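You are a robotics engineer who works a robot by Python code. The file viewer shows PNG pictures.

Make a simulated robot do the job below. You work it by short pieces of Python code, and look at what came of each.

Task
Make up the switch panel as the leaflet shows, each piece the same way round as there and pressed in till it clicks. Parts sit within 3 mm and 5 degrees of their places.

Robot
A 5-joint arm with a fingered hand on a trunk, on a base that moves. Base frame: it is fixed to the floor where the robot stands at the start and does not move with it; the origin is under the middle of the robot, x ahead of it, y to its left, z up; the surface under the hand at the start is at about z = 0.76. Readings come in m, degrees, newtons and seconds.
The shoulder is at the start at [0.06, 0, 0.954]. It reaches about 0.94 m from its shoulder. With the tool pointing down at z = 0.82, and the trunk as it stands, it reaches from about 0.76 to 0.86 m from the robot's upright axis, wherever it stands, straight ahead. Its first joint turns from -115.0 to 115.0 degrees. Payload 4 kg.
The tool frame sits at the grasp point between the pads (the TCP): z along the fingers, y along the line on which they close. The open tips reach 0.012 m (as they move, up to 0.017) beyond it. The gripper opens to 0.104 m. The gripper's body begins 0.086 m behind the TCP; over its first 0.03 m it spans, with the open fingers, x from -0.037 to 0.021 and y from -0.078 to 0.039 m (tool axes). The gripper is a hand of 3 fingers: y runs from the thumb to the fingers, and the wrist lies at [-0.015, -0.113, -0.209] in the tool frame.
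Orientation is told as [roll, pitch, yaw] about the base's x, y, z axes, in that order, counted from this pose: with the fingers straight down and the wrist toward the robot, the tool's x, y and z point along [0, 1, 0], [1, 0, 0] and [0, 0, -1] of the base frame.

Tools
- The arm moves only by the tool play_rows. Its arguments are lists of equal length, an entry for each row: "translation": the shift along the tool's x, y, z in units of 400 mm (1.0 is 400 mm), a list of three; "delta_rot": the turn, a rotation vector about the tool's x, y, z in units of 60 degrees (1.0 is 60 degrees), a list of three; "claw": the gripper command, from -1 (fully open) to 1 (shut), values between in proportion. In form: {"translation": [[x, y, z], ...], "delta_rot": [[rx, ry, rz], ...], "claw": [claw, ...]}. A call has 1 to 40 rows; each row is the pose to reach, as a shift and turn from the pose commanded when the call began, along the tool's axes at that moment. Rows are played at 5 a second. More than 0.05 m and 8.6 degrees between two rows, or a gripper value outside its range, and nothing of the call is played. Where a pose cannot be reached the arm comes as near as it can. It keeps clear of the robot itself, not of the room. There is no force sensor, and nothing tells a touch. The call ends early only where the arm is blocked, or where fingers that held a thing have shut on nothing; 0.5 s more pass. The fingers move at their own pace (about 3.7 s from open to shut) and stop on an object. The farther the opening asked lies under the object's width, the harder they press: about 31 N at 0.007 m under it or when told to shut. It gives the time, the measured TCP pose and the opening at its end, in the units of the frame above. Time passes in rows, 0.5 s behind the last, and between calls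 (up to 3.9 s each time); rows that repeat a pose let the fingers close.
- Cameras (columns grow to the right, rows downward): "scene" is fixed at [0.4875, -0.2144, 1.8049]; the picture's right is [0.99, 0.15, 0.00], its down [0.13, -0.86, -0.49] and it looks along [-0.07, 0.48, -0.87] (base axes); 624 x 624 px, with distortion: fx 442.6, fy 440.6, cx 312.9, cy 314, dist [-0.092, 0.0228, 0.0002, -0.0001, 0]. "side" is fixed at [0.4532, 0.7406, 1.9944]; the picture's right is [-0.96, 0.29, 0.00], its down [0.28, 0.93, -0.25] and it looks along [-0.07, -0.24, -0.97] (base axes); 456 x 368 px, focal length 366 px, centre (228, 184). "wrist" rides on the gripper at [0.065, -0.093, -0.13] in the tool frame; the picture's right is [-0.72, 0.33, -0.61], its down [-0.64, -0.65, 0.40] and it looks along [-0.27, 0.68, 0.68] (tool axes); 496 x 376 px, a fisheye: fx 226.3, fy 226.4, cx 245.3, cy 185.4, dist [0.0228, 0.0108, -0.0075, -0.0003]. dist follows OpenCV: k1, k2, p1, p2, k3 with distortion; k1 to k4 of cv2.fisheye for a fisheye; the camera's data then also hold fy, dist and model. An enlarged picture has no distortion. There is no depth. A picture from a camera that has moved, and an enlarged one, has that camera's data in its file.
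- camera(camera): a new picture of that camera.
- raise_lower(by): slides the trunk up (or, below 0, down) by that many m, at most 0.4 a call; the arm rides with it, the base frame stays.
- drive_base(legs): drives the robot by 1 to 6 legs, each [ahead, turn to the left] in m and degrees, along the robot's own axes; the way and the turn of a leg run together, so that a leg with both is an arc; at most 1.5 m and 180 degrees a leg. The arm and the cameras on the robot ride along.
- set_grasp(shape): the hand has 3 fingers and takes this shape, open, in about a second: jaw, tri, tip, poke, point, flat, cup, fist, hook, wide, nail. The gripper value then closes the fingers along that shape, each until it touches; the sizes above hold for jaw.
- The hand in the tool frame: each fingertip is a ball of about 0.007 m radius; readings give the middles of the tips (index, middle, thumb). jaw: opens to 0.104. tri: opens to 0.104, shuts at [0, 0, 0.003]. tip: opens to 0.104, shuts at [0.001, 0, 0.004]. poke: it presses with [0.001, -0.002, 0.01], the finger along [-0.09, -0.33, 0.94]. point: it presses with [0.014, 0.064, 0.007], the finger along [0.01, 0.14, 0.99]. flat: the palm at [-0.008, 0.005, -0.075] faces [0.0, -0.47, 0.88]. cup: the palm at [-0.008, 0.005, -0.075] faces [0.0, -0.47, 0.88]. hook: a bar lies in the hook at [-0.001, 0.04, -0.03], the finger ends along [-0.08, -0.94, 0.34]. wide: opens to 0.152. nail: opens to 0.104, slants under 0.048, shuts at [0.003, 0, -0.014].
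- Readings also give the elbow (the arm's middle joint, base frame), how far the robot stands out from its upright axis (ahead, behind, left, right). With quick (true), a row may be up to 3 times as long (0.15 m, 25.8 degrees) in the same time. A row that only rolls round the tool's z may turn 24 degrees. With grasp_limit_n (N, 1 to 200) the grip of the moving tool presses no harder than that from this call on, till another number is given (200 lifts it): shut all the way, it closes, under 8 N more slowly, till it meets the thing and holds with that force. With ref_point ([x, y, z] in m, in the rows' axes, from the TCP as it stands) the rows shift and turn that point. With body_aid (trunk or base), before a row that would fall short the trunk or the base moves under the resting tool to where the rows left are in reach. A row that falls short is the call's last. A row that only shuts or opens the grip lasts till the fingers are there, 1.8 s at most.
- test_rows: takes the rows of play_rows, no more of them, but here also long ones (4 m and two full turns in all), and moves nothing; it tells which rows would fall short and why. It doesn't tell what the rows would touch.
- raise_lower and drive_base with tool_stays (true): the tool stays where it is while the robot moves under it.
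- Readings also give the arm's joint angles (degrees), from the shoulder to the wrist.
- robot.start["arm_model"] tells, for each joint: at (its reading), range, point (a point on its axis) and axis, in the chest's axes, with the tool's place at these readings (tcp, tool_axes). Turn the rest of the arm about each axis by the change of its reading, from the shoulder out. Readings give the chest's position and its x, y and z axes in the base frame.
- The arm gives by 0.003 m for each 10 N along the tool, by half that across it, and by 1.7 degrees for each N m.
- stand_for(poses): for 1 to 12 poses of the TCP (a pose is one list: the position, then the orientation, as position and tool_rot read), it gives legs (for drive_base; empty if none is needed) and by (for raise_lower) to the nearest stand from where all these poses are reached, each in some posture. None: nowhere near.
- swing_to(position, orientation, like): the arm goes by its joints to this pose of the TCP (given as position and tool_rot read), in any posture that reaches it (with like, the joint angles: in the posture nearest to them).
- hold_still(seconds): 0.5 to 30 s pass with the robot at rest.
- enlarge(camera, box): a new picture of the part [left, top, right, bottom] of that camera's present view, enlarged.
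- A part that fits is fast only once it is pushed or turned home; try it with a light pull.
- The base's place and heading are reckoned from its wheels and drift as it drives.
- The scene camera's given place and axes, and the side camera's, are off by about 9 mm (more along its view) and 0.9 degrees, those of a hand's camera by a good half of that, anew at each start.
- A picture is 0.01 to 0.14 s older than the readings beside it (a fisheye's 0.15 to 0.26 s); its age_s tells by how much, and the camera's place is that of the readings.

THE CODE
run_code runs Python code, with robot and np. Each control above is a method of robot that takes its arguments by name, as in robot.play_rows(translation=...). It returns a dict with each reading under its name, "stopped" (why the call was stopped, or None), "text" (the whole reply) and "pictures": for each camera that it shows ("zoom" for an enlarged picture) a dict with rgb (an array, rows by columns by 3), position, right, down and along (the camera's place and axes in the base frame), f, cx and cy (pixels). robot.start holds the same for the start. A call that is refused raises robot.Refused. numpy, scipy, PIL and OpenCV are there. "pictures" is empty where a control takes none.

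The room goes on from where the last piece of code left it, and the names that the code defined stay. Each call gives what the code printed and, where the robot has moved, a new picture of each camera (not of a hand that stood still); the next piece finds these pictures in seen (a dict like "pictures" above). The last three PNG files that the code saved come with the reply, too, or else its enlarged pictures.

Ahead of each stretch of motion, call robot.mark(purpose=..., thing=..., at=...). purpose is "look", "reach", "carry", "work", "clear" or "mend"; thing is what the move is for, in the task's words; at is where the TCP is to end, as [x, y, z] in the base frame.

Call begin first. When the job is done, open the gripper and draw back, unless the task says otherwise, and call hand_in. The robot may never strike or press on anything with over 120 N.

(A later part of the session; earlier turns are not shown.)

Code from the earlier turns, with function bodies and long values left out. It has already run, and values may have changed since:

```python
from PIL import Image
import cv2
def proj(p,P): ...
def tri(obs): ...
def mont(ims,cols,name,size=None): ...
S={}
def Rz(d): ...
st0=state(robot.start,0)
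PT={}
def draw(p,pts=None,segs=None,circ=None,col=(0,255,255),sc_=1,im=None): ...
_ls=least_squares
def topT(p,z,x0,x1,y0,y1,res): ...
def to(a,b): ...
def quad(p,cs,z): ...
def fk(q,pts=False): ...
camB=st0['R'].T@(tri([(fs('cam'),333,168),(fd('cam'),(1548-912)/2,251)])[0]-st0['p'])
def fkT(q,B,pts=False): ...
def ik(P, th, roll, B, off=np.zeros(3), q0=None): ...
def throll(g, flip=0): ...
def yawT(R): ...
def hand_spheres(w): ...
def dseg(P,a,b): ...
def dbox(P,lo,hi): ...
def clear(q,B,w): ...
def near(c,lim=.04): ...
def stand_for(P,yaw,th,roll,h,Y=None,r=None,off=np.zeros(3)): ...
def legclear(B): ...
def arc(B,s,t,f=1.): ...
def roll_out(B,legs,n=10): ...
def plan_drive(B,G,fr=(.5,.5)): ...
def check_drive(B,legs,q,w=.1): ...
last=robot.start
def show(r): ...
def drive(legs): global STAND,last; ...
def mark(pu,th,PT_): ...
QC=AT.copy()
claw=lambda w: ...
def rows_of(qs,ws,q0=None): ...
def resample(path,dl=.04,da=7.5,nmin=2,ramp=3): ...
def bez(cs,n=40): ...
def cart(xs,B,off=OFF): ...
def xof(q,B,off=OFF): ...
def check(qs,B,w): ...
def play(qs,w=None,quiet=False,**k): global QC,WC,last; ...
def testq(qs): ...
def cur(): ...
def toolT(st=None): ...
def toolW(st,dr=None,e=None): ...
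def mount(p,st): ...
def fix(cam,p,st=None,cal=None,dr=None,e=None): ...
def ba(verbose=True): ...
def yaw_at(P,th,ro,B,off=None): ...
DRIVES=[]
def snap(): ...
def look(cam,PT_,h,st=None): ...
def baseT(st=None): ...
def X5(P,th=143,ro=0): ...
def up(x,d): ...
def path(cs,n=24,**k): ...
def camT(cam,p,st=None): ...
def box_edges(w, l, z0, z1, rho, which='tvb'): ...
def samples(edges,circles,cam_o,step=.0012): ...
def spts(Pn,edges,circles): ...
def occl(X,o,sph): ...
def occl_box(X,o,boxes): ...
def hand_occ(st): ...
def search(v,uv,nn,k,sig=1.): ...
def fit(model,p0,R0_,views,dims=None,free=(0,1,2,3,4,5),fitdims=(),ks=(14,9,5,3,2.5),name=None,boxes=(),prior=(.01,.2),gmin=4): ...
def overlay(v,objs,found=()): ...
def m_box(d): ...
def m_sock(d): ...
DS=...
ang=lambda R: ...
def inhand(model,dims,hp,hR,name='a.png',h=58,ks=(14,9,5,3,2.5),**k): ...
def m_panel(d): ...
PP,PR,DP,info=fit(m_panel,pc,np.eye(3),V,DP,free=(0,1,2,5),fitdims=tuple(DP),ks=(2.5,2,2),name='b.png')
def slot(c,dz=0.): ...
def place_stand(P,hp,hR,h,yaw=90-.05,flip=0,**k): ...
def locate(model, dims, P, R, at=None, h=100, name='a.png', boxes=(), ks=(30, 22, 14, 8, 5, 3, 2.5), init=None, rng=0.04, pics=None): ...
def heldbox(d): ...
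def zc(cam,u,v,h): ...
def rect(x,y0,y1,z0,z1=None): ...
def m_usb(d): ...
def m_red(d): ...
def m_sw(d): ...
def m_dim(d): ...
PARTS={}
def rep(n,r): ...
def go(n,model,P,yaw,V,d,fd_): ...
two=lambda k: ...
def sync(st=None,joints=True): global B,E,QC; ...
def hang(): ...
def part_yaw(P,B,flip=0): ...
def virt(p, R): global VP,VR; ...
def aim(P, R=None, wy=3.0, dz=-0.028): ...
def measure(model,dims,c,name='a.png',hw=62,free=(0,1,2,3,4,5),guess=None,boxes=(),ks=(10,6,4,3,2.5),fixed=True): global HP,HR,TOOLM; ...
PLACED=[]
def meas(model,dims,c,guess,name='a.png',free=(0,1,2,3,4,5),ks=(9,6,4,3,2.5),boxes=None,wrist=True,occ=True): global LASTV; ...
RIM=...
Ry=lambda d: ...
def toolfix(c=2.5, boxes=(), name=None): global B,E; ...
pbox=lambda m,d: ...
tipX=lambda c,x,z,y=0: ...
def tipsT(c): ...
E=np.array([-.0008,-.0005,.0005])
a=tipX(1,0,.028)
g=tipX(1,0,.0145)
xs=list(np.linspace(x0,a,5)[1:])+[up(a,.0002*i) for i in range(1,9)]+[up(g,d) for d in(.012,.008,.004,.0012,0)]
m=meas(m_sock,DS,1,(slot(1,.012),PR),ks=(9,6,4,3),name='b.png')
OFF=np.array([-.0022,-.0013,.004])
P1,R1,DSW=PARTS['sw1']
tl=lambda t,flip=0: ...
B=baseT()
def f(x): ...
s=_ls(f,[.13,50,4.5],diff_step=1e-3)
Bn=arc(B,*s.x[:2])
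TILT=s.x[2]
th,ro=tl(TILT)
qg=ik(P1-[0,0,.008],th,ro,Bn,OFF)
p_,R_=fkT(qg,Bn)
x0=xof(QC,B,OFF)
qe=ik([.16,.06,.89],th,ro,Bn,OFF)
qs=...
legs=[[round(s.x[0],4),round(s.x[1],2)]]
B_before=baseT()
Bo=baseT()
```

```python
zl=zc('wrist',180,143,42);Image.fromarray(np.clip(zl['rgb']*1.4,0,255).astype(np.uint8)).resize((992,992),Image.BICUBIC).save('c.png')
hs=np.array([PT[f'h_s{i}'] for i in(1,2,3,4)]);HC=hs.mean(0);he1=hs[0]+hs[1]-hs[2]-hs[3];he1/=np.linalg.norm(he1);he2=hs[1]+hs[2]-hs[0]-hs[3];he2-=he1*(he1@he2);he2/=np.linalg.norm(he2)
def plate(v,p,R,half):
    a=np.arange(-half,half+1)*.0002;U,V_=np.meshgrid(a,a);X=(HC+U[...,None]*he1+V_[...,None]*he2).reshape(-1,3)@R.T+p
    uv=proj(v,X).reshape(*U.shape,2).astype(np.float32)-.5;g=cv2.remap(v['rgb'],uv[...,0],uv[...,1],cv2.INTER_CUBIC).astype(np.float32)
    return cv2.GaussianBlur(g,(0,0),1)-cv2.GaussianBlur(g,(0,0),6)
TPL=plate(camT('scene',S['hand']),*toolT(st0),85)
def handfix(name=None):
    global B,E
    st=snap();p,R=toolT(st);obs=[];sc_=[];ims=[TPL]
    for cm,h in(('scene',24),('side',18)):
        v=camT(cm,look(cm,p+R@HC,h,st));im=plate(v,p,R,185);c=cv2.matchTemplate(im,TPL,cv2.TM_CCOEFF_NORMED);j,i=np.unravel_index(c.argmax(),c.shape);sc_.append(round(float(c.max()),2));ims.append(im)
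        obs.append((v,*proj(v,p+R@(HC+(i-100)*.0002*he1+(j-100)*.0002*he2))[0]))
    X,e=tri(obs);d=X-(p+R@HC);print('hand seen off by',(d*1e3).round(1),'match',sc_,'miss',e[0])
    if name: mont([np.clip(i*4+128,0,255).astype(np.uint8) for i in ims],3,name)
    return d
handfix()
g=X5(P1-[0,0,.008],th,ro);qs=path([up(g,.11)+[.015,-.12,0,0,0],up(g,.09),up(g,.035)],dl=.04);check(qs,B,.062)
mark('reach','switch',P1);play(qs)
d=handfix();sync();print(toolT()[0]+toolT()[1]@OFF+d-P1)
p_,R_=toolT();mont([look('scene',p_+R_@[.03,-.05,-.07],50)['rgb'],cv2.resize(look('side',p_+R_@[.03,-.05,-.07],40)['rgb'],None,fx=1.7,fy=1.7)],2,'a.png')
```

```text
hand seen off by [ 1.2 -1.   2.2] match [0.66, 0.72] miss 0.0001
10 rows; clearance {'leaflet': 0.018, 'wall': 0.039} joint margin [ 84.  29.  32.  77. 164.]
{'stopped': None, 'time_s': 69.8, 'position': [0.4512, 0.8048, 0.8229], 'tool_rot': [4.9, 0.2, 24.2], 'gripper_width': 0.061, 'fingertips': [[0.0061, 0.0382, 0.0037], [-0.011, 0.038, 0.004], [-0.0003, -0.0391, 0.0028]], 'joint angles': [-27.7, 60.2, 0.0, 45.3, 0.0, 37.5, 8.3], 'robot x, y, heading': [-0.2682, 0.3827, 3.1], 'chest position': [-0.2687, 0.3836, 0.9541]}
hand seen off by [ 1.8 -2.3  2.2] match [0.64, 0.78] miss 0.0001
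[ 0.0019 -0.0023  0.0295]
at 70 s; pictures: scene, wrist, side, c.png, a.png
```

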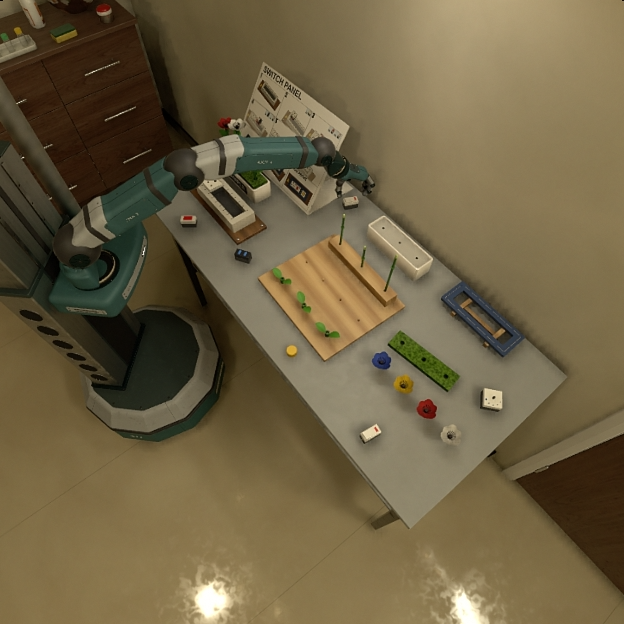

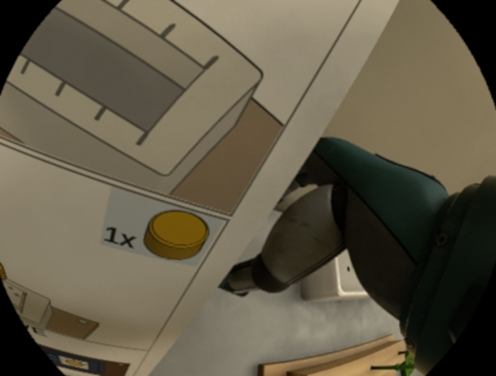

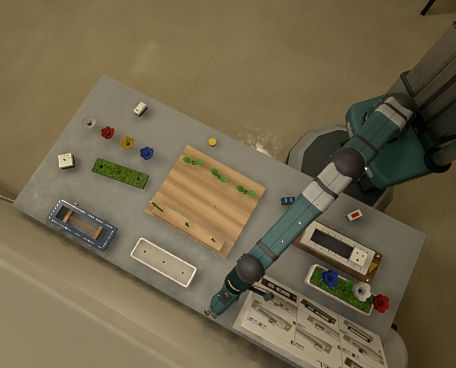

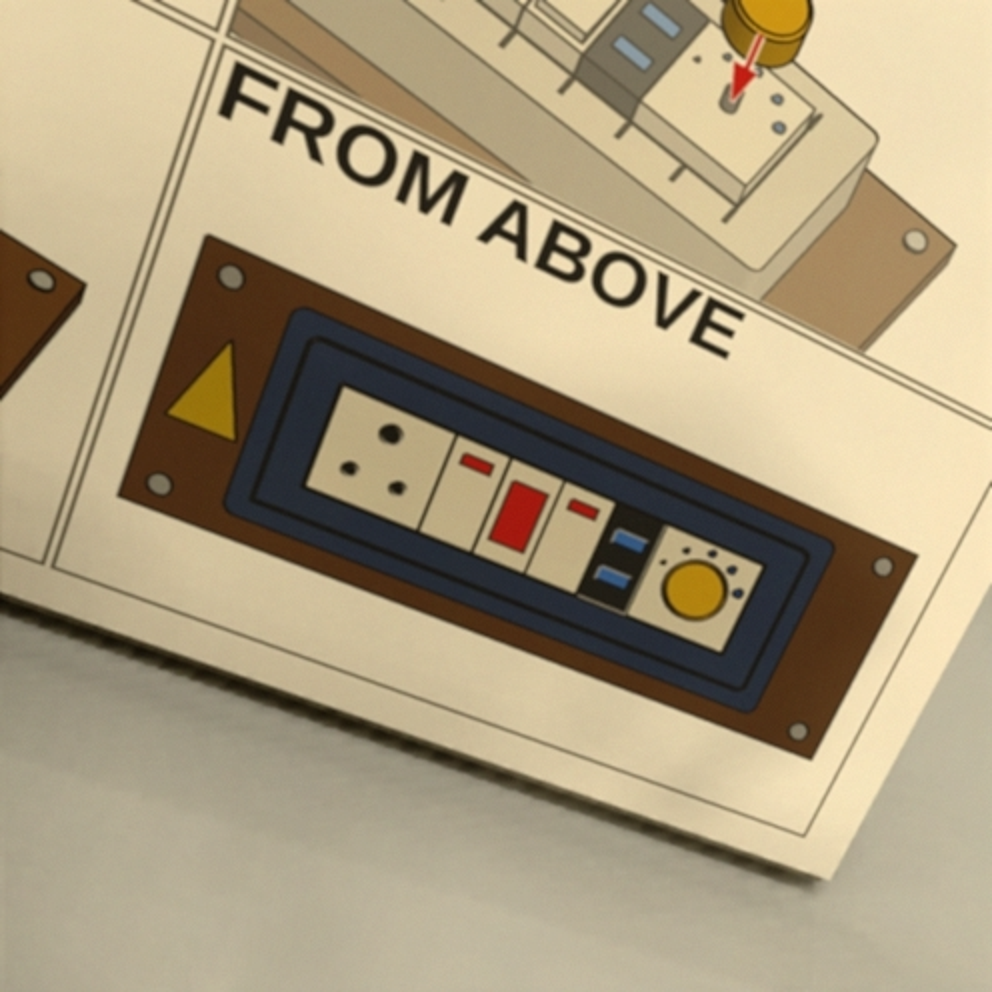

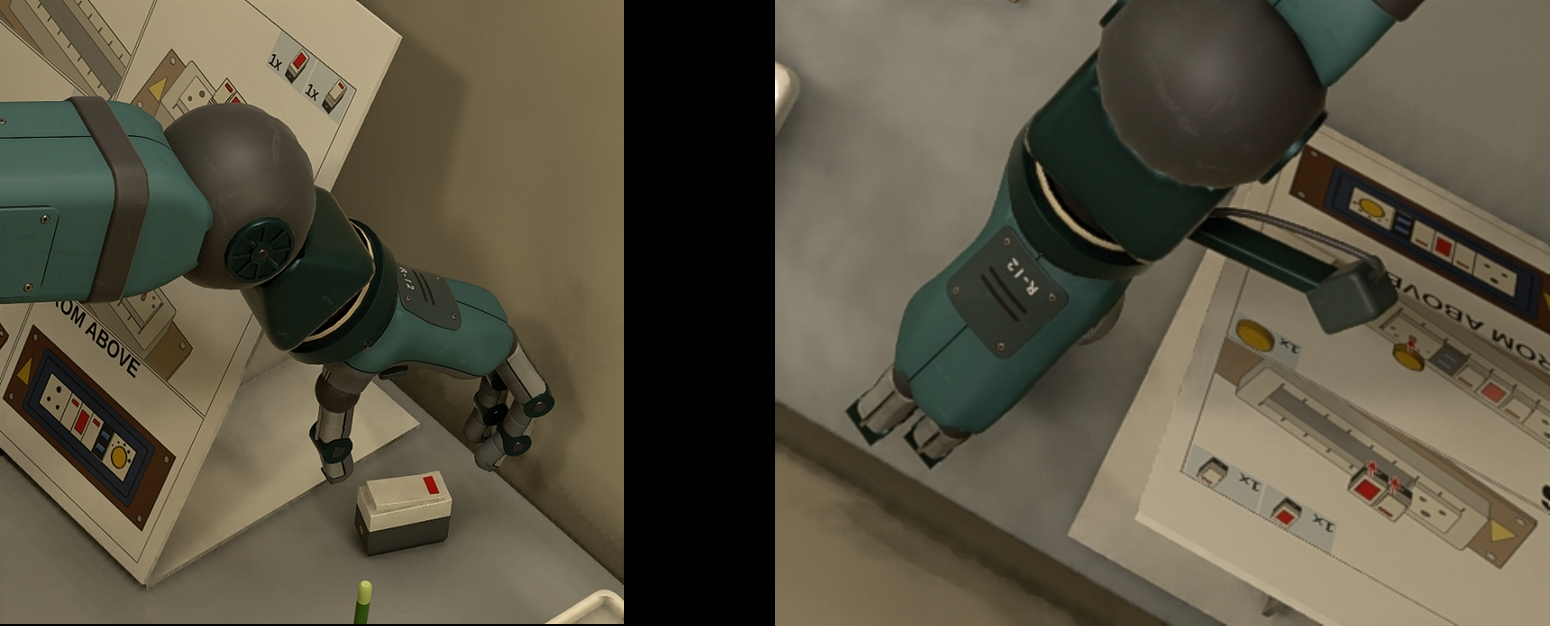

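```python
p_,R_=toolT();tp=np.array(last['fingertips'])@R_.T+p_+d
ims=[]
for cm,h in(('scene',24),('side',18)):
    v=camT(cm,look(cm,p_,h));im=draw(v,circ=[(t,.007) for t in tp],pts=tp,sc_=1.4 if cm=='scene' else 2)
    ims.append(im)
mont(ims,2,'a.png')
```

```text
at 70 s; pictures: a.png
```

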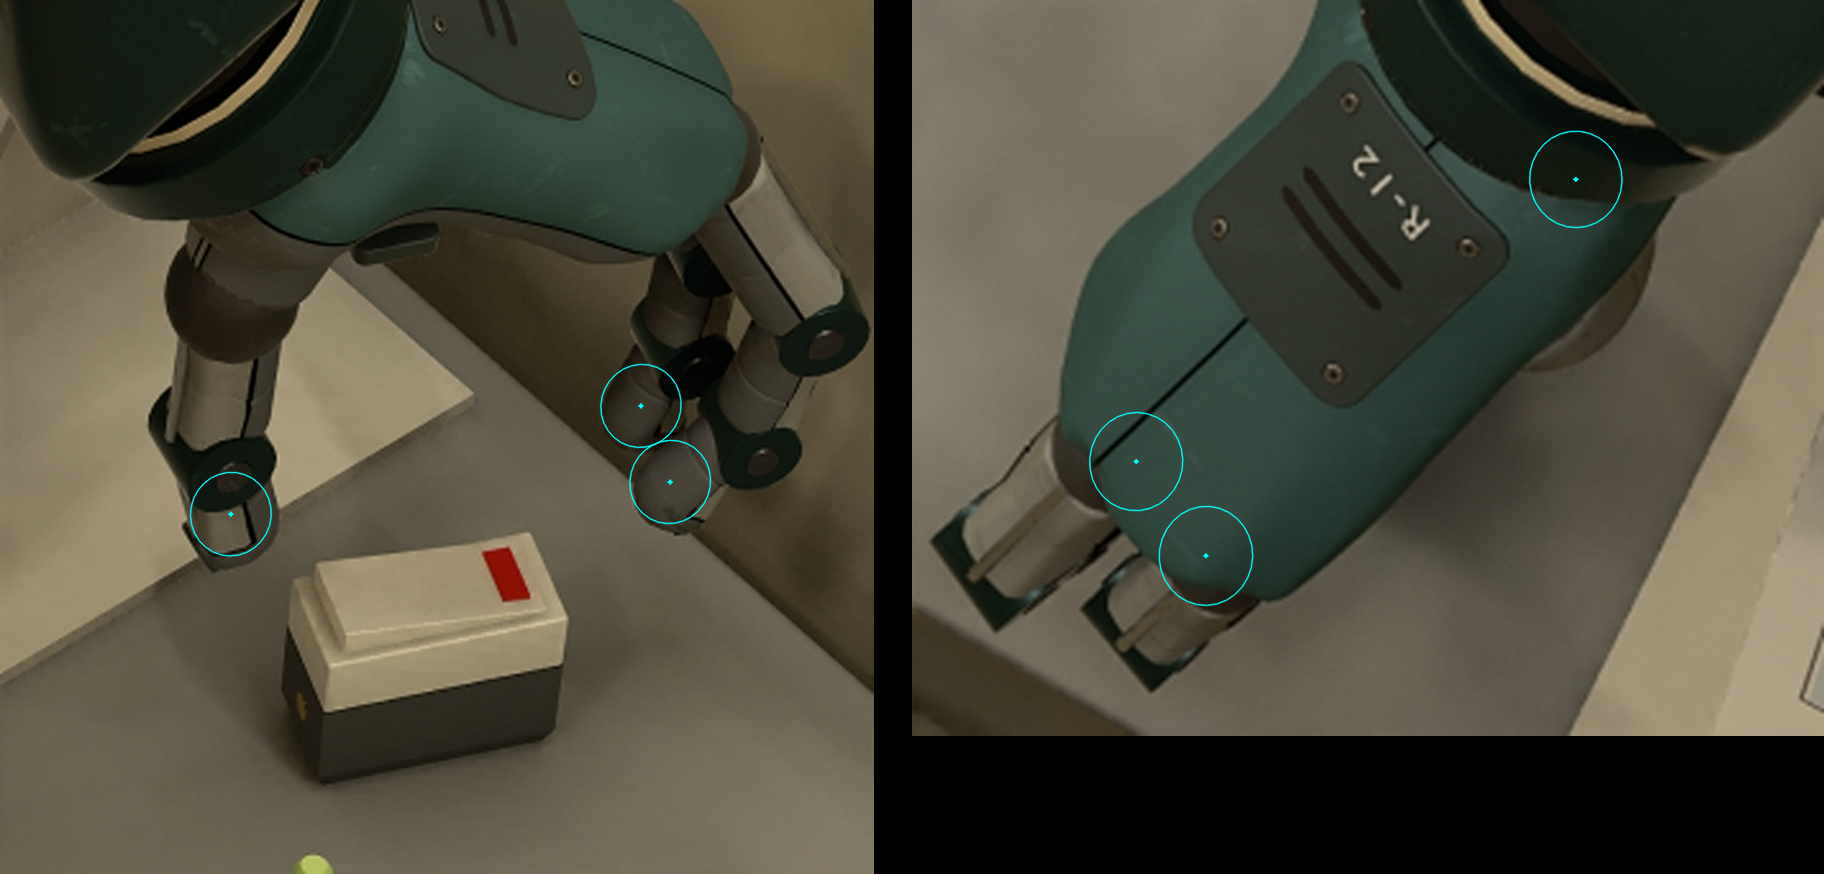

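```python
sync();E=E+d*[.8,.8,1];OFF=np.array([-.0024,-.0013,.004])
g=X5(P1-[0,0,.008],th,ro);qs=path([up(g,.022),g],dl=.012);check(qs,B,.06)
play(qs)
d=handfix();p_,R_=toolT();print('part in tool',(R_.T@(P1-p_-d)*1e3).round(1),(R_.T@(P1-[0,0,.008]-p_-d)*1e3).round(1))
```

```text
6 rows; clearance {'leaflet': 0.007, 'wall': 0.039} joint margin [ 84.  78.  43.  78. 164.]
{'stopped': None, 'time_s': 71.5, 'position': [0.452, 0.8082, 0.7875], 'tool_rot': [5.1, -0.1, 24.4], 'gripper_width': 0.061, 'fingertips': [[0.0061, 0.0382, 0.0037], [-0.011, 0.038, 0.004], [-0.0003, -0.0391, 0.0028]], 'joint angles': [-27.9, 62.8, 0.0, 46.6, 0.0, 33.2, 8.3], 'robot x, y, heading': [-0.2682, 0.3827, 3.1], 'chest position': [-0.2688, 0.3835, 0.9541]}
hand seen off by [ 1.1 -2.2  0.5] match [0.65, 0.79] miss 0.0
part in tool [-2.4 -1.8 -3.6] [-3.1 -1.9  4.4]
at 71 s; pictures: scene, wrist, side, 236_zoom.png, 237_zoom.png
```

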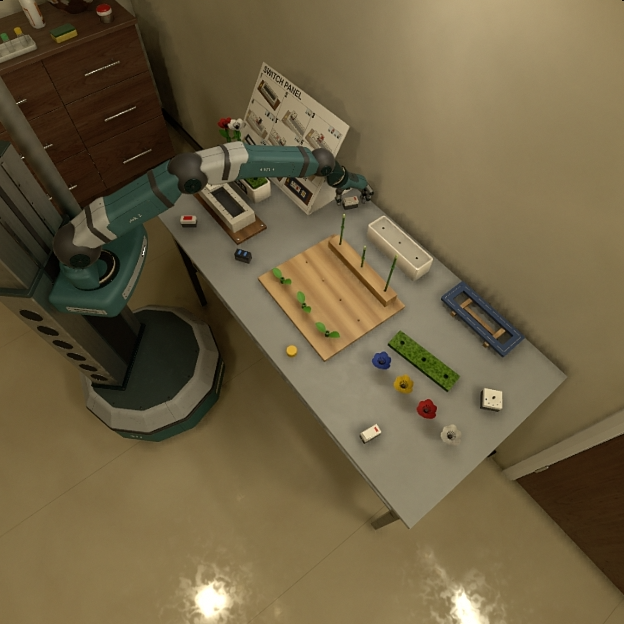

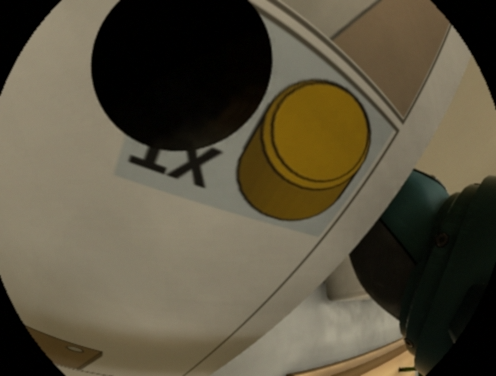

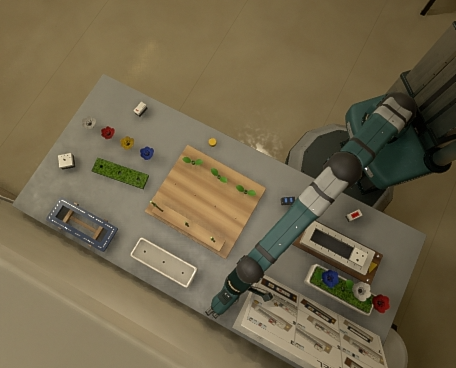

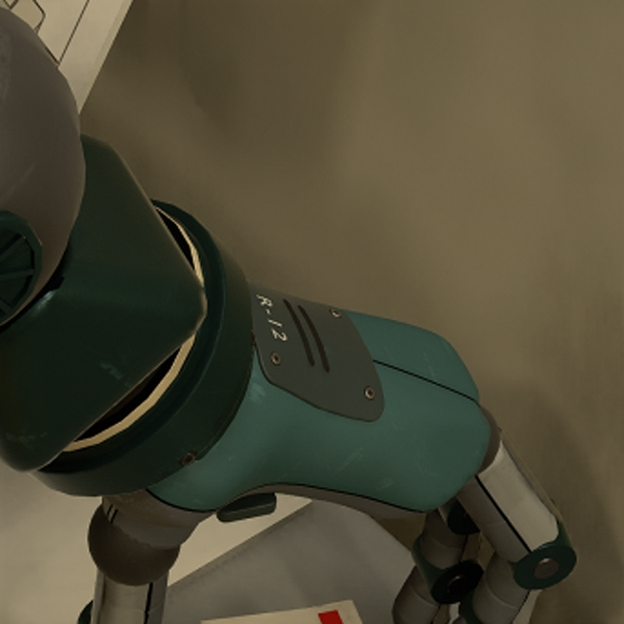

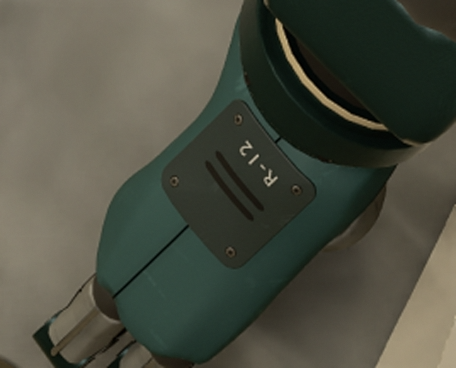

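```python
play([QC],0,grasp_limit_n=20)
st=snap();v=dict(camT('scene',look('scene',P1,22)),occ=hand_occ(st))
r=fit(m_sw,P1,R1,[v],DSW,ks=(10,6,4,3),name='a.png',prior=(.0005,.02));print((r[0]-P1)*1e3,ang(r[1]),ang(R1),r[3])
mont([cv2.resize(np.clip(v['rgb']*1.5,0,255).astype(np.uint8),None,fx=1.5,fy=1.5)],1,'b.png')
```

```text
{'stopped': None, 'time_s': 73.2, 'position': [0.452, 0.8083, 0.7876], 'tool_rot': [5.1, -0.2, 24.4], 'gripper_width': 0.0383, 'fingertips': [[0.006, 0.0257, 0.0036], [-0.0106, 0.0261, 0.0041], [0.0001, -0.0274, 0.0022]], 'joint angles': [-27.9, 62.7, 0.0, 46.7, 0.0, 33.1, 8.4], 'robot x, y, heading': [-0.2682, 0.3827, 3.1], 'chest position': [-0.2687, 0.3836, 0.9541]}
[ 1.9278 -0.1246  2.4771] [  0.06  -1.54 -22.81] [  0.     0.   -22.59] {'n': [277], 'inl': 0.97, 'med': 0.19, 'sd': [0.4, 0.41, 0.58, 2.91, 3.45, 2.95]}
at 73 s; pictures: scene, wrist, side, a.png, b.png
```

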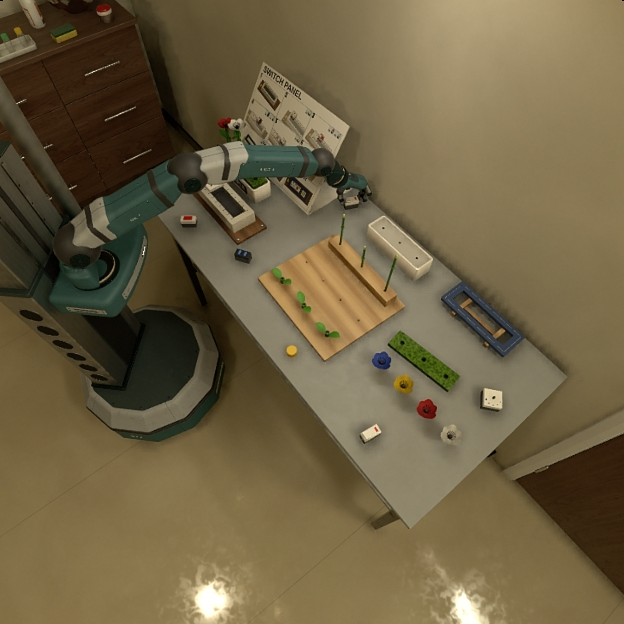

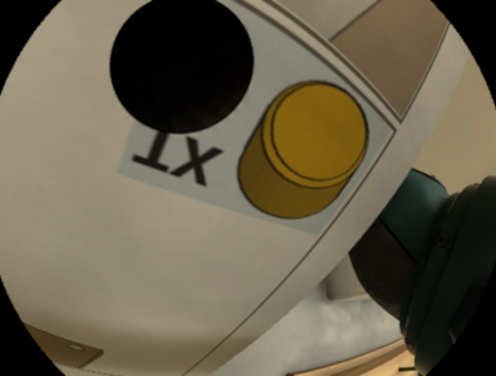

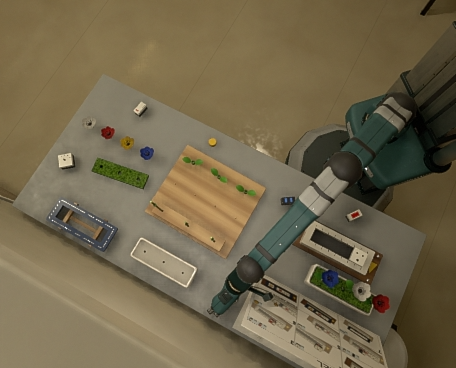

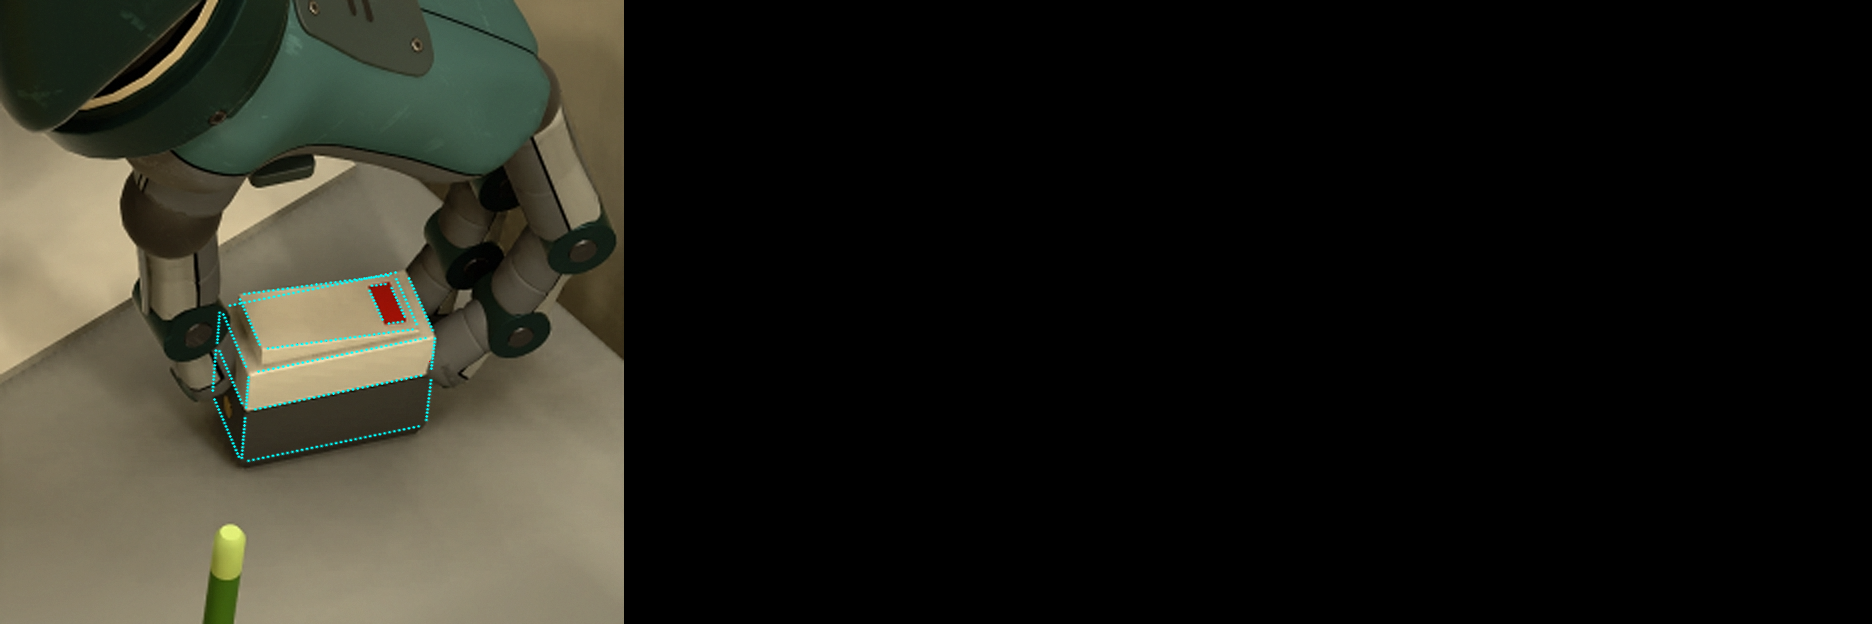

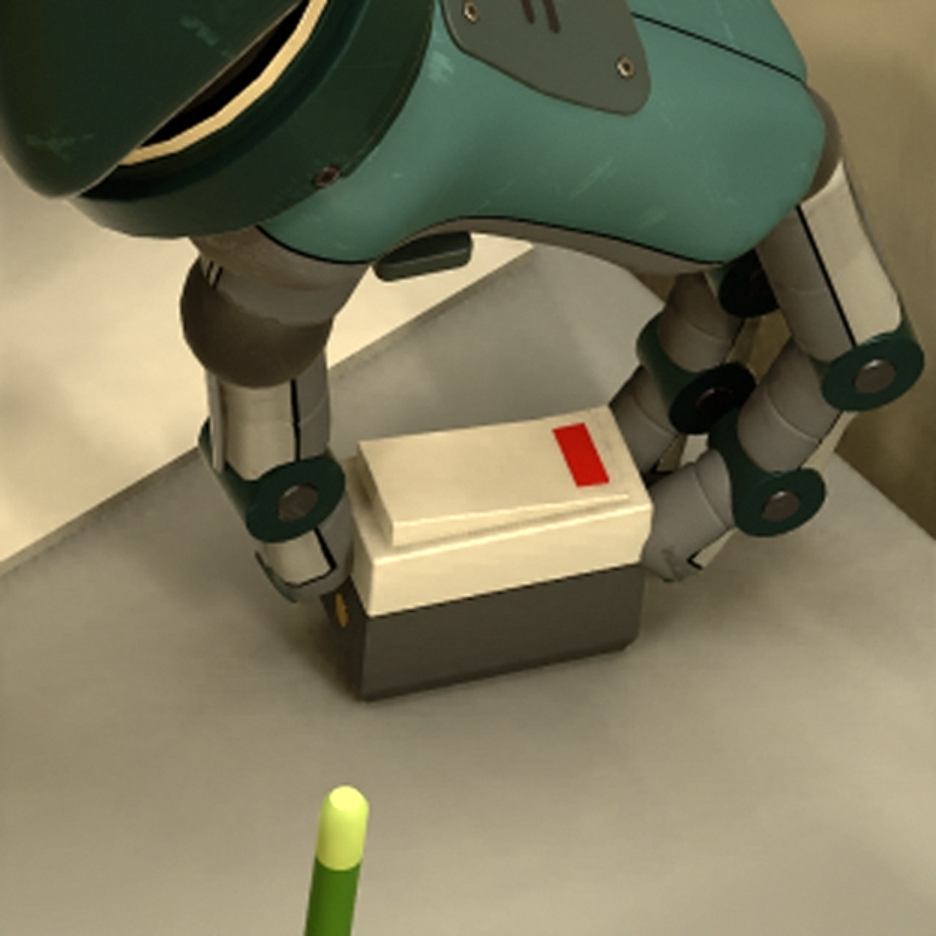

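```python
p_,R_=toolT();HP,HR=R_.T@(P1+[.0005,.0008,.001]-p_-d),R_.T@r[1]
sync();virt(p_+R_@HP,R_@HR)
q=aim(slot(2.5,.052)+[.0004,0,0],wy=1.5);g=xof(q,B,OFF);x0=xof(QC,B,OFF)
mid=lambda P:np.array([*P,g[3],g[4]])
qs=path([up(x0,.07),up(x0,.11),mid([.22,.12,.89]),mid([.2,-.06,.88]),mid([.05,-.02,.89]),up(g,.03),g],n=50,dl=.035);check(qs,B,.045)
print(np.array([xof(x,B,OFF)[:3] for x in qs]).round(3).tolist())
mark('carry','switch',fkT(q,B)[0]);play(qs)
HP,HR=inhand(m_sw,DSW,HP,HR,name='b.png',h=45);print(hang())
p_,R_=toolT();m=meas(m_sw,DSW,2.5,(p_+R_@HP,R_@HR),ks=(14,9,6,4,3))
```

```text
left over (tilt x, tilt y, yaw) [ 0.01 -0.97 -0.29]
18 rows; clearance {'leaflet': 0.009, 'flowers': 0.039} joint margin [ 61.  15.  13.  79. 163.]
[[0.233, 0.321, 0.795], [0.232, 0.318, 0.818], [0.231, 0.299, 0.846], [0.227, 0.269, 0.862], [0.222, 0.236, 0.871], [0.216, 0.202, 0.876], [0.207, 0.168, 0.88], [0.196, 0.135, 0.882], [0.183, 0.104, 0.884], [0.166, 0.073, 0.885], [0.145, 0.046, 0.885], [0.119, 0.023, 0.884], [0.089, 0.006, 0.883], [0.056, -0.004, 0.881], [0.022, -0.007, 0.878], [-0.012, -0.004, 0.872], [-0.033, -0.0, 0.862], [-0.038, 0.001, 0.852]]
{'stopped': None, 'time_s': 77.3, 'position': [0.0347, 0.7595, 0.8568], 'tool_rot': [5.8, -0.2, 46.6], 'gripper_width': 0.0363, 'fingertips': [[0.006, 0.0257, 0.0036], [-0.0106, 0.0261, 0.0041], [0.0008, -0.028, 0.0029]], 'joint angles': [-51.0, 2.7, 0.0, 133.2, 0.0, 6.5, 9.4], 'robot x, y, heading': [-0.2682, 0.3827, 3.1], 'chest position': [-0.2688, 0.3835, 0.9541]}
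in hand [-2.4 -1.1 -4.7] part rot [-0.45  1.27 -1.04] {'n': [228], 'inl': 0.96, 'med': 0.28, 'sd': [0.07, 0.13, 0.19, 5.51, 1.75, 2.33]}
[-4.53  0.56 -0.94]
top [ 1.15  0.15 50.39] low edge [ 1.48 -0.07 22.39] rot [-0.44 -0.7  -1.22] {'n': [295, 21], 'inl': 0.91, 'med': 0.25, 'sd': [0.15, 0.07, 0.15, 2.57, 2.8, 3.49]}
at 77 s; pictures: scene, wrist, side, b.png, a.png
```

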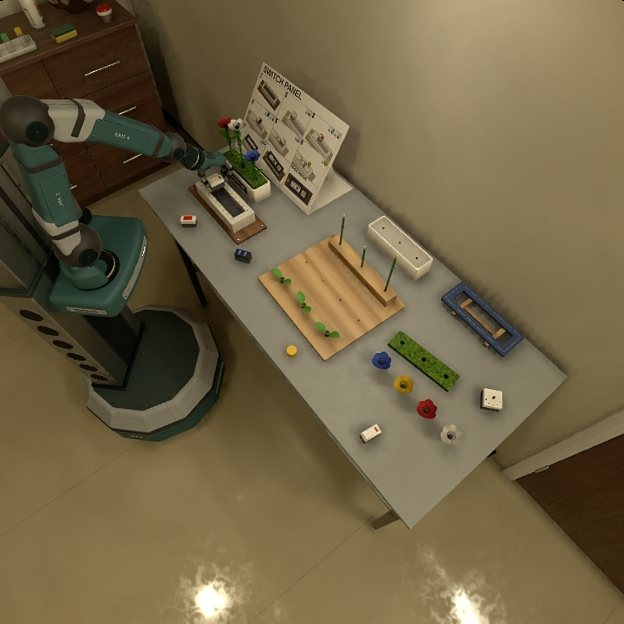

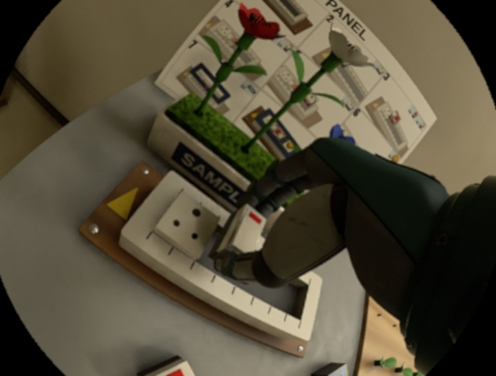

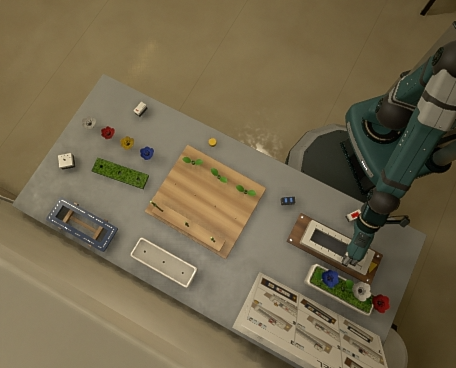

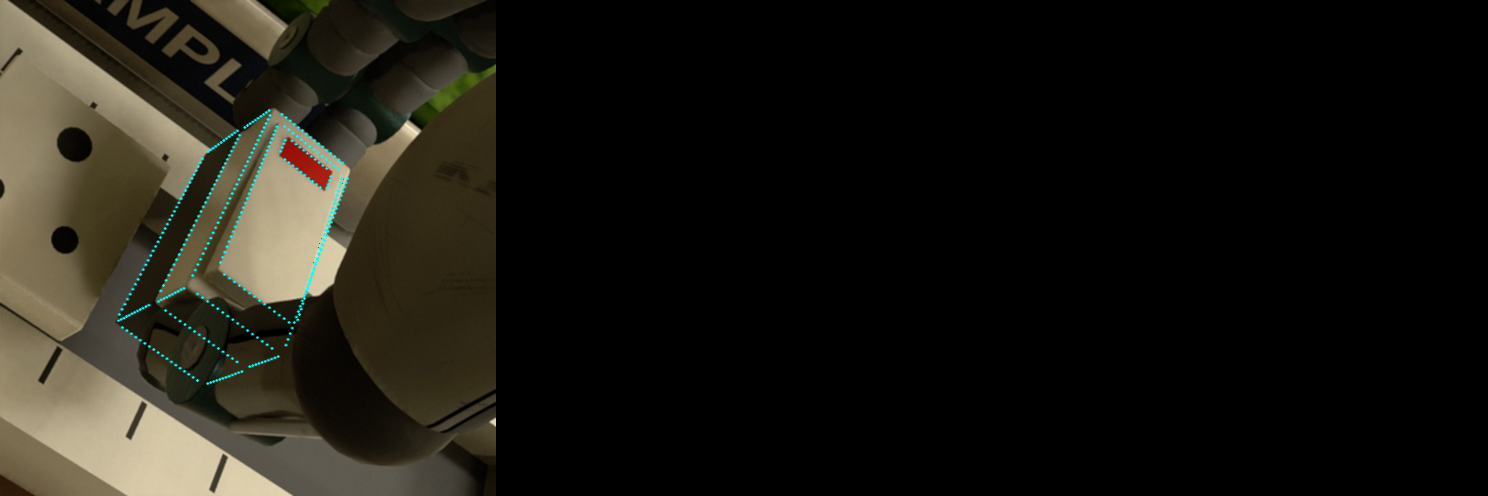

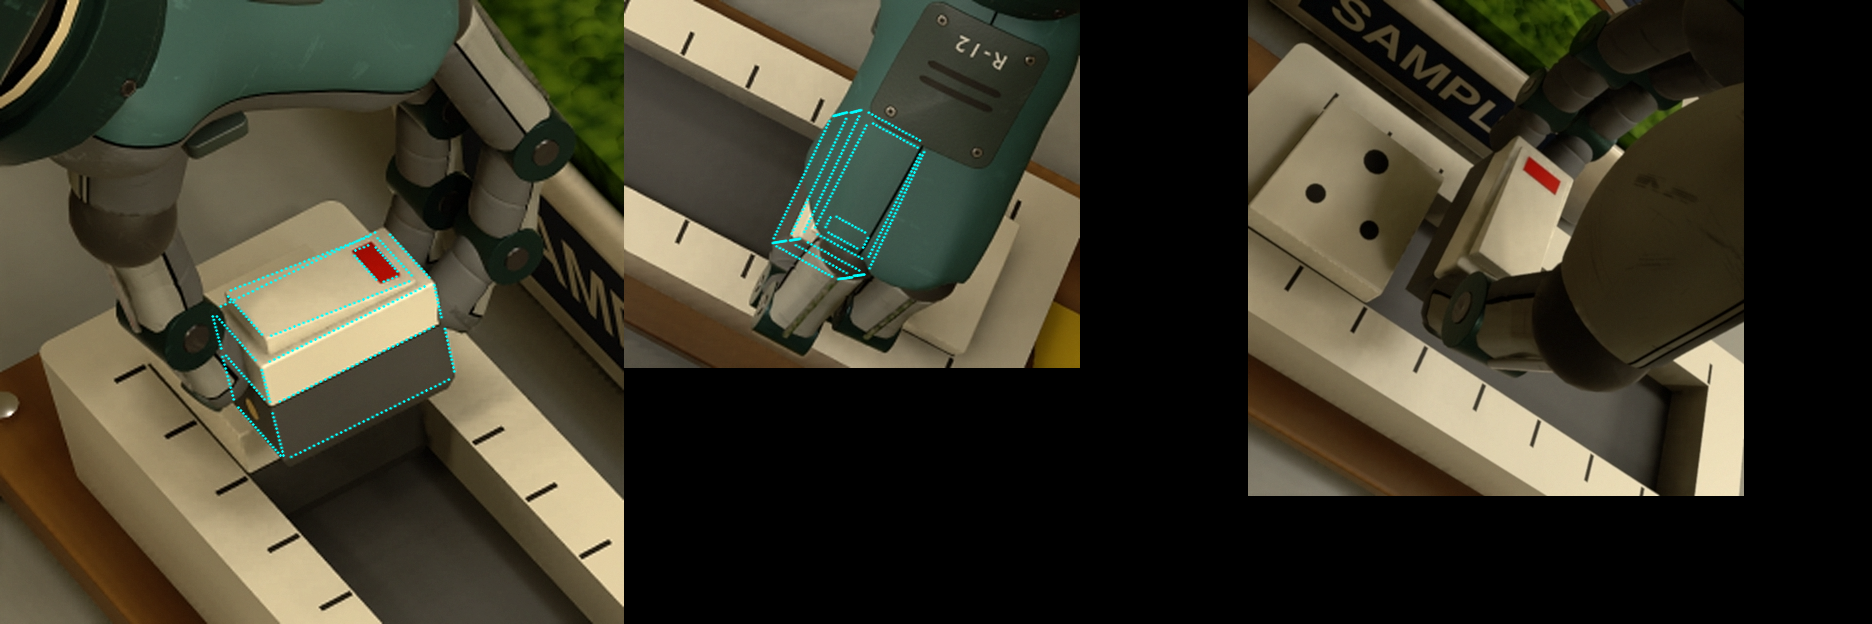

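```python
def meas(model,dims,c,guess,name='a.png',free=(0,1,2,3,4,5),ks=(9,6,4,3,2.5),hw=50,side=False,at=None):
    global TOOLM,LASTV
    st=snap();oc=hand_occ(st);p0,Rr0=guess;p_,R_=toolT(st);boxes=RIM+PLACED
    vw=dict(camT('wrist',look('wrist',p0-[0,0,.012],hw,st),st),occ=oc);vp=dict(camT('wrist',look('wrist',(PP+slot(c))/2,100,st),st),occ=oc)
    bx=[(p0,Rr0,[-dims['w']/2-.002,-dims['l']/2-.002,-.033],[dims['w']/2+.002,dims['l']/2+.002,.004])]+PLACED
    pb,Rb,_,i2=fit(m_panel,PP,PR,[vp],DP,ks=(7,4,3),boxes=bx);pb,Rb,_,i2=fit(m_panel,pb,Rb,[vw,vp],DP,ks=(3,2.5),boxes=bx)
    Q=PR@Rb.T;TOOLM=(PP+Q@(p_-pb),Q@R_);oc=((oc[0]-pb)@Q.T+PP,oc[1])
    vw.update(position=PP+Q@(vw['position']-pb),right=Q@vw['right'],down=Q@vw['down'],along=Q@vw['along'],occ=oc)
    V=[dict(camT(cm,look(cm,p0-[0,0,.008],h,st)),occ=oc) for cm,h in(('scene',22),('side',18))[:1+side]]
    p,R,_,i=fit(model,p0,Rr0,V,dims,ks=ks,boxes=boxes,free=free,prior=(.0004,.02))
    V.append(vw);p,R,_,i=fit(model,p,R,V,dims,ks=(7,4,3,2.5),boxes=boxes,free=free)
    print('top',((p-slot(c))*1e3).round(2),'low',((p+R@[0,0,-.028]-slot(c))*1e3).round(2)[:2],'rot',ang(PR.T@R),i['n'],i['inl'],i['med'],'| tcp',((TOOLM[0]-slot(c))*1e3).round(1),'lag',((TOOLM[0]-fkT(QC,B)[0])*1e3).round(1),'in hand',(TOOLM[1].T@(p-TOOLM[0])*1e3).round(1))
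    mont([overlay(v,[(model,dims,p,R)]) for v in V],3,name);LASTV=V;return p,R
sync();m=meas(m_sw,DSW,2.5,m)
```

```text
top [ 5.79 -1.77 54.98] low [ 6.01 -2.06] rot [-0.57 -0.46 -1.11] [304, 97] 0.89 0.22 | tcp [-0.8  0.5 48.1] lag [ 0.9 -0.4  0.3] in hand [-5.9 -2.2 -7.5]
at 77 s; pictures: a.png
```

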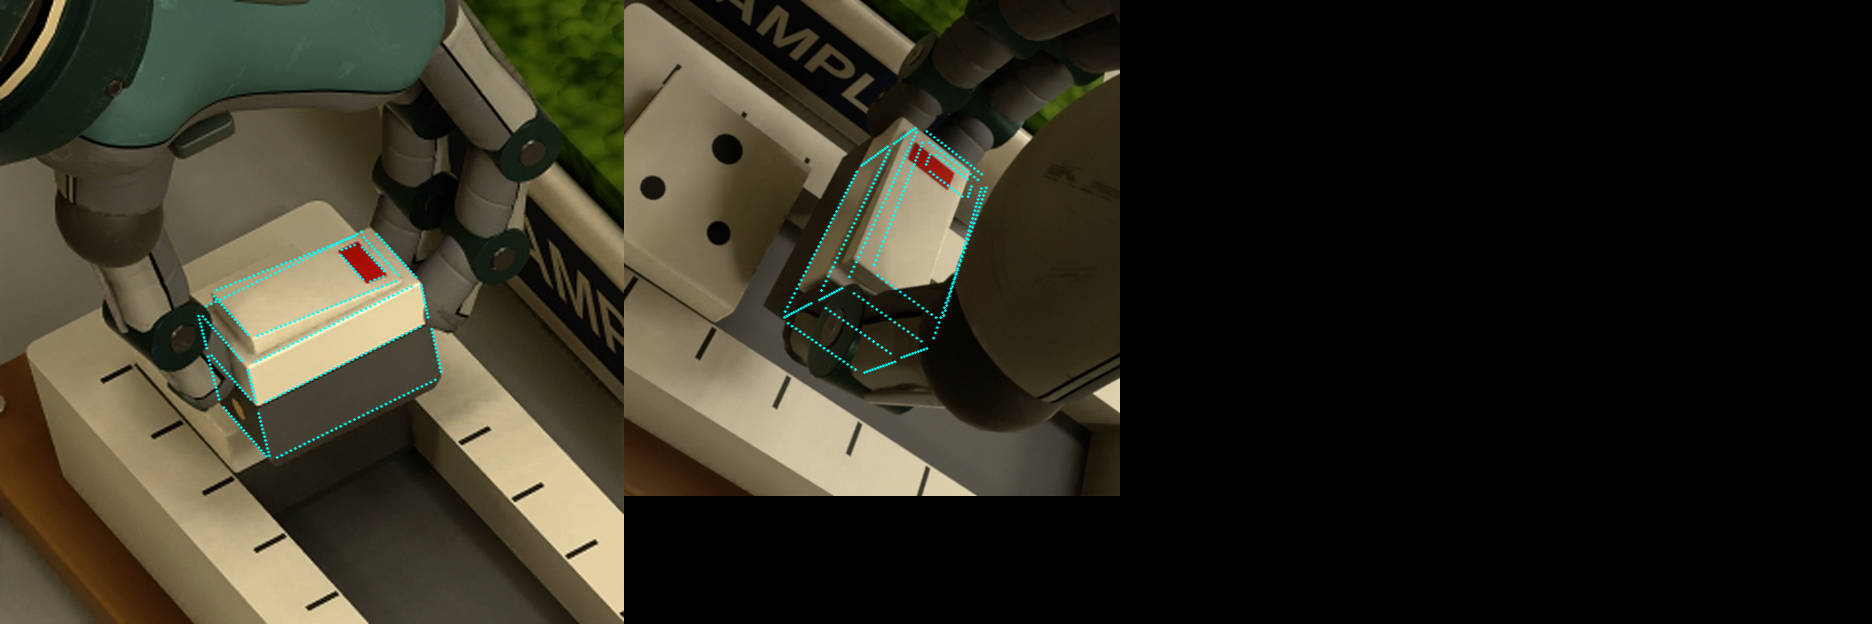

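```python
def score_fn(v,model,dims,p,R,sig=1.2,boxes=()):
    sm=cv2.GaussianBlur(np.sqrt(v['rgb'].astype(np.float32))*16,(0,0),sig);gx=cv2.Sobel(sm,-1,1,0);gy=cv2.Sobel(sm,-1,0,1)
    ed,ci=model(dims);Pn,Tn,_=samples(ed,ci,(v['position']-p)@R);X0=spts(Pn,ed,ci)@R.T+p;k=~occl(X0,v['position'],v.get('occ'))&~occl_box(X0,v['position'],boxes);X0=X0[k]
    t=proj(v,X0+1e-4*Tn[k]@R.T)-proj(v,X0);t/=np.linalg.norm(t,axis=1)[:,None]
    def f(d):
        uv=np.clip(proj(v,X0+d).astype(int),0,[sm.shape[1]-1,sm.shape[0]-1]);a=gx[uv[:,1],uv[:,0]];b=gy[uv[:,1],uv[:,0]]
        return np.clip(np.abs(a*t[:,1:]-b*t[:,:1]).sum(1)-np.abs(a*t[:,:1]+b*t[:,1:]).sum(1),0,200).sum()
    return f
def coarse(v,model,dims,p,R,rng=.005,boxes=()):
    f=score_fn(v,model,dims,p,R,1.5,boxes);a=np.arange(-rng,rng,.0004)
    return p+max((x*v['right']+y*v['down'] for x in a for y in a),key=f)
def meas(model,dims,c,guess=None,name='a.png',free=(0,1,2,3,4,5),hw=50,side=False,rng=.005):
    global TOOLM,LASTV
    st=snap();oc=hand_occ(st);p_,R_=toolT(st);p0,Rr0=guess or (p_+R_@HP,R_@HR);boxes=RIM+PLACED
    vw=dict(camT('wrist',look('wrist',p0-[0,0,.012],hw,st),st),occ=oc);vp=dict(camT('wrist',look('wrist',(PP+slot(c))/2,100,st),st),occ=oc)
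    bx=[(p0,Rr0,[-dims['w']/2-.002,-dims['l']/2-.002,-.033],[dims['w']/2+.002,dims['l']/2+.002,.004])]+PLACED
    pb,Rb,_,i2=fit(m_panel,PP,PR,[vp],DP,ks=(7,4,3),boxes=bx);pb,Rb,_,i2=fit(m_panel,pb,Rb,[vw,vp],DP,ks=(3,2.5),boxes=bx)
    Q=PR@Rb.T;TOOLM=(PP+Q@(p_-pb),Q@R_);oc=((oc[0]-pb)@Q.T+PP,oc[1])
    vw.update(position=PP+Q@(vw['position']-pb),right=Q@vw['right'],down=Q@vw['down'],along=Q@vw['along'],occ=oc)
    V=[dict(camT(cm,look(cm,p0-[0,0,.008],h,st)),occ=oc) for cm,h in(('scene',22),('side',18))[:1+side]]
    p,R,_,i=fit(model,coarse(V[0],model,dims,p0,Rr0,rng,boxes),Rr0,V[:1],dims,ks=(7,4,3),boxes=boxes,free=free)
    u=V[0]['position']-p;u/=np.linalg.norm(u);p=p+u*((p0-p)@u);f=score_fn(vw,model,dims,p,R,boxes=boxes);p=p+max((u*t for t in np.arange(-rng*1.3,rng*1.3,.0001)),key=f)
    V.append(vw);p,R,_,i=fit(model,p,R,V,dims,ks=(4,3,2.5),boxes=boxes,free=free)
    print('top',((p-slot(c))*1e3).round(2),'low',((p+R@[0,0,-.028]-slot(c))*1e3).round(2)[:2],'rot',ang(PR.T@R),i['n'],i['inl'],i['med'],'| tcp',((TOOLM[0]-slot(c))*1e3).round(1),'lag',((TOOLM[0]-fkT(QC,B)[0])*1e3).round(1),'in hand',(TOOLM[1].T@(p-TOOLM[0])*1e3).round(1))
    mont([overlay(v,[(model,dims,p,R)]) for v in V],3,name);LASTV=V;return p,R
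m=meas(m_sw,DSW,2.5)
```

```text
top [ 2.3  -0.24 51.5 ] low [ 1.83 -0.32] rot [-0.19  0.96 -1.04] [295, 232] 0.88 0.46 | tcp [-0.8  0.5 48.1] lag [ 0.9 -0.4  0.3] in hand [-2.8 -0.7 -3.7]
at 77 s; pictures: a.png
```

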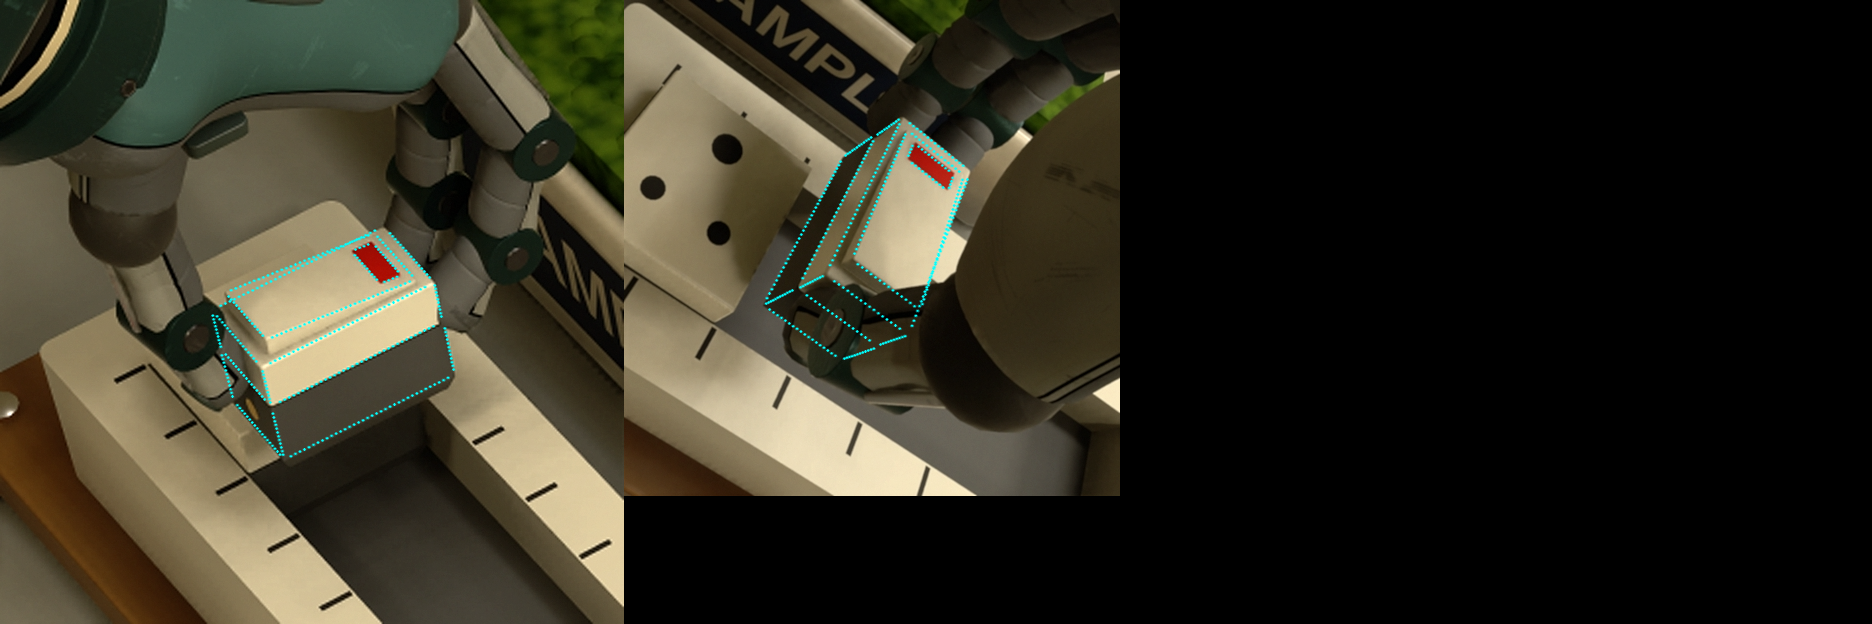

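```python
virt(*m);q=aim(slot(2.5,.050)+[.0003,0,0],R=PR@Rz(-.2),wy=2);g=xof(q,B,OFF)
qs=cart([up(g,-d*1e-3) for d in(0,1.5,4,7,10,13,16,19,22,25,28,30)],B,OFF)
mark('work','switch',slot(2.5,.013));play(qs)
m=meas(m_sw,DSW,2.5,(slot(2.5,.022),PR))
```

```text
left over (tilt x, tilt y, yaw) [-0.01  0.49  0.08]
{'stopped': None, 'time_s': 80.0, 'position': [0.0346, 0.7616, 0.8252], 'tool_rot': [5.1, -0.3, 47.7], 'gripper_width': 0.0363, 'fingertips': [[0.006, 0.0257, 0.0036], [-0.0106, 0.0261, 0.0041], [0.0008, -0.028, 0.0029]], 'joint angles': [-51.3, 7.1, 0.0, 134.7, 0.0, 0.5, 8.4], 'robot x, y, heading': [-0.2682, 0.3827, 3.1], 'chest position': [-0.2689, 0.3834, 0.9541]}
top [ 0.47 -0.   20.16] low [ 1.11 -0.18] rot [-0.36 -1.31 -0.12] [267, 161] 0.91 0.25 | tcp [-2.8  0.5 16.3] lag [ 0.7 -0.6  0.1] in hand [-2.9 -0.6 -4.1]
at 80 s; pictures: scene, wrist, side, a.png
```

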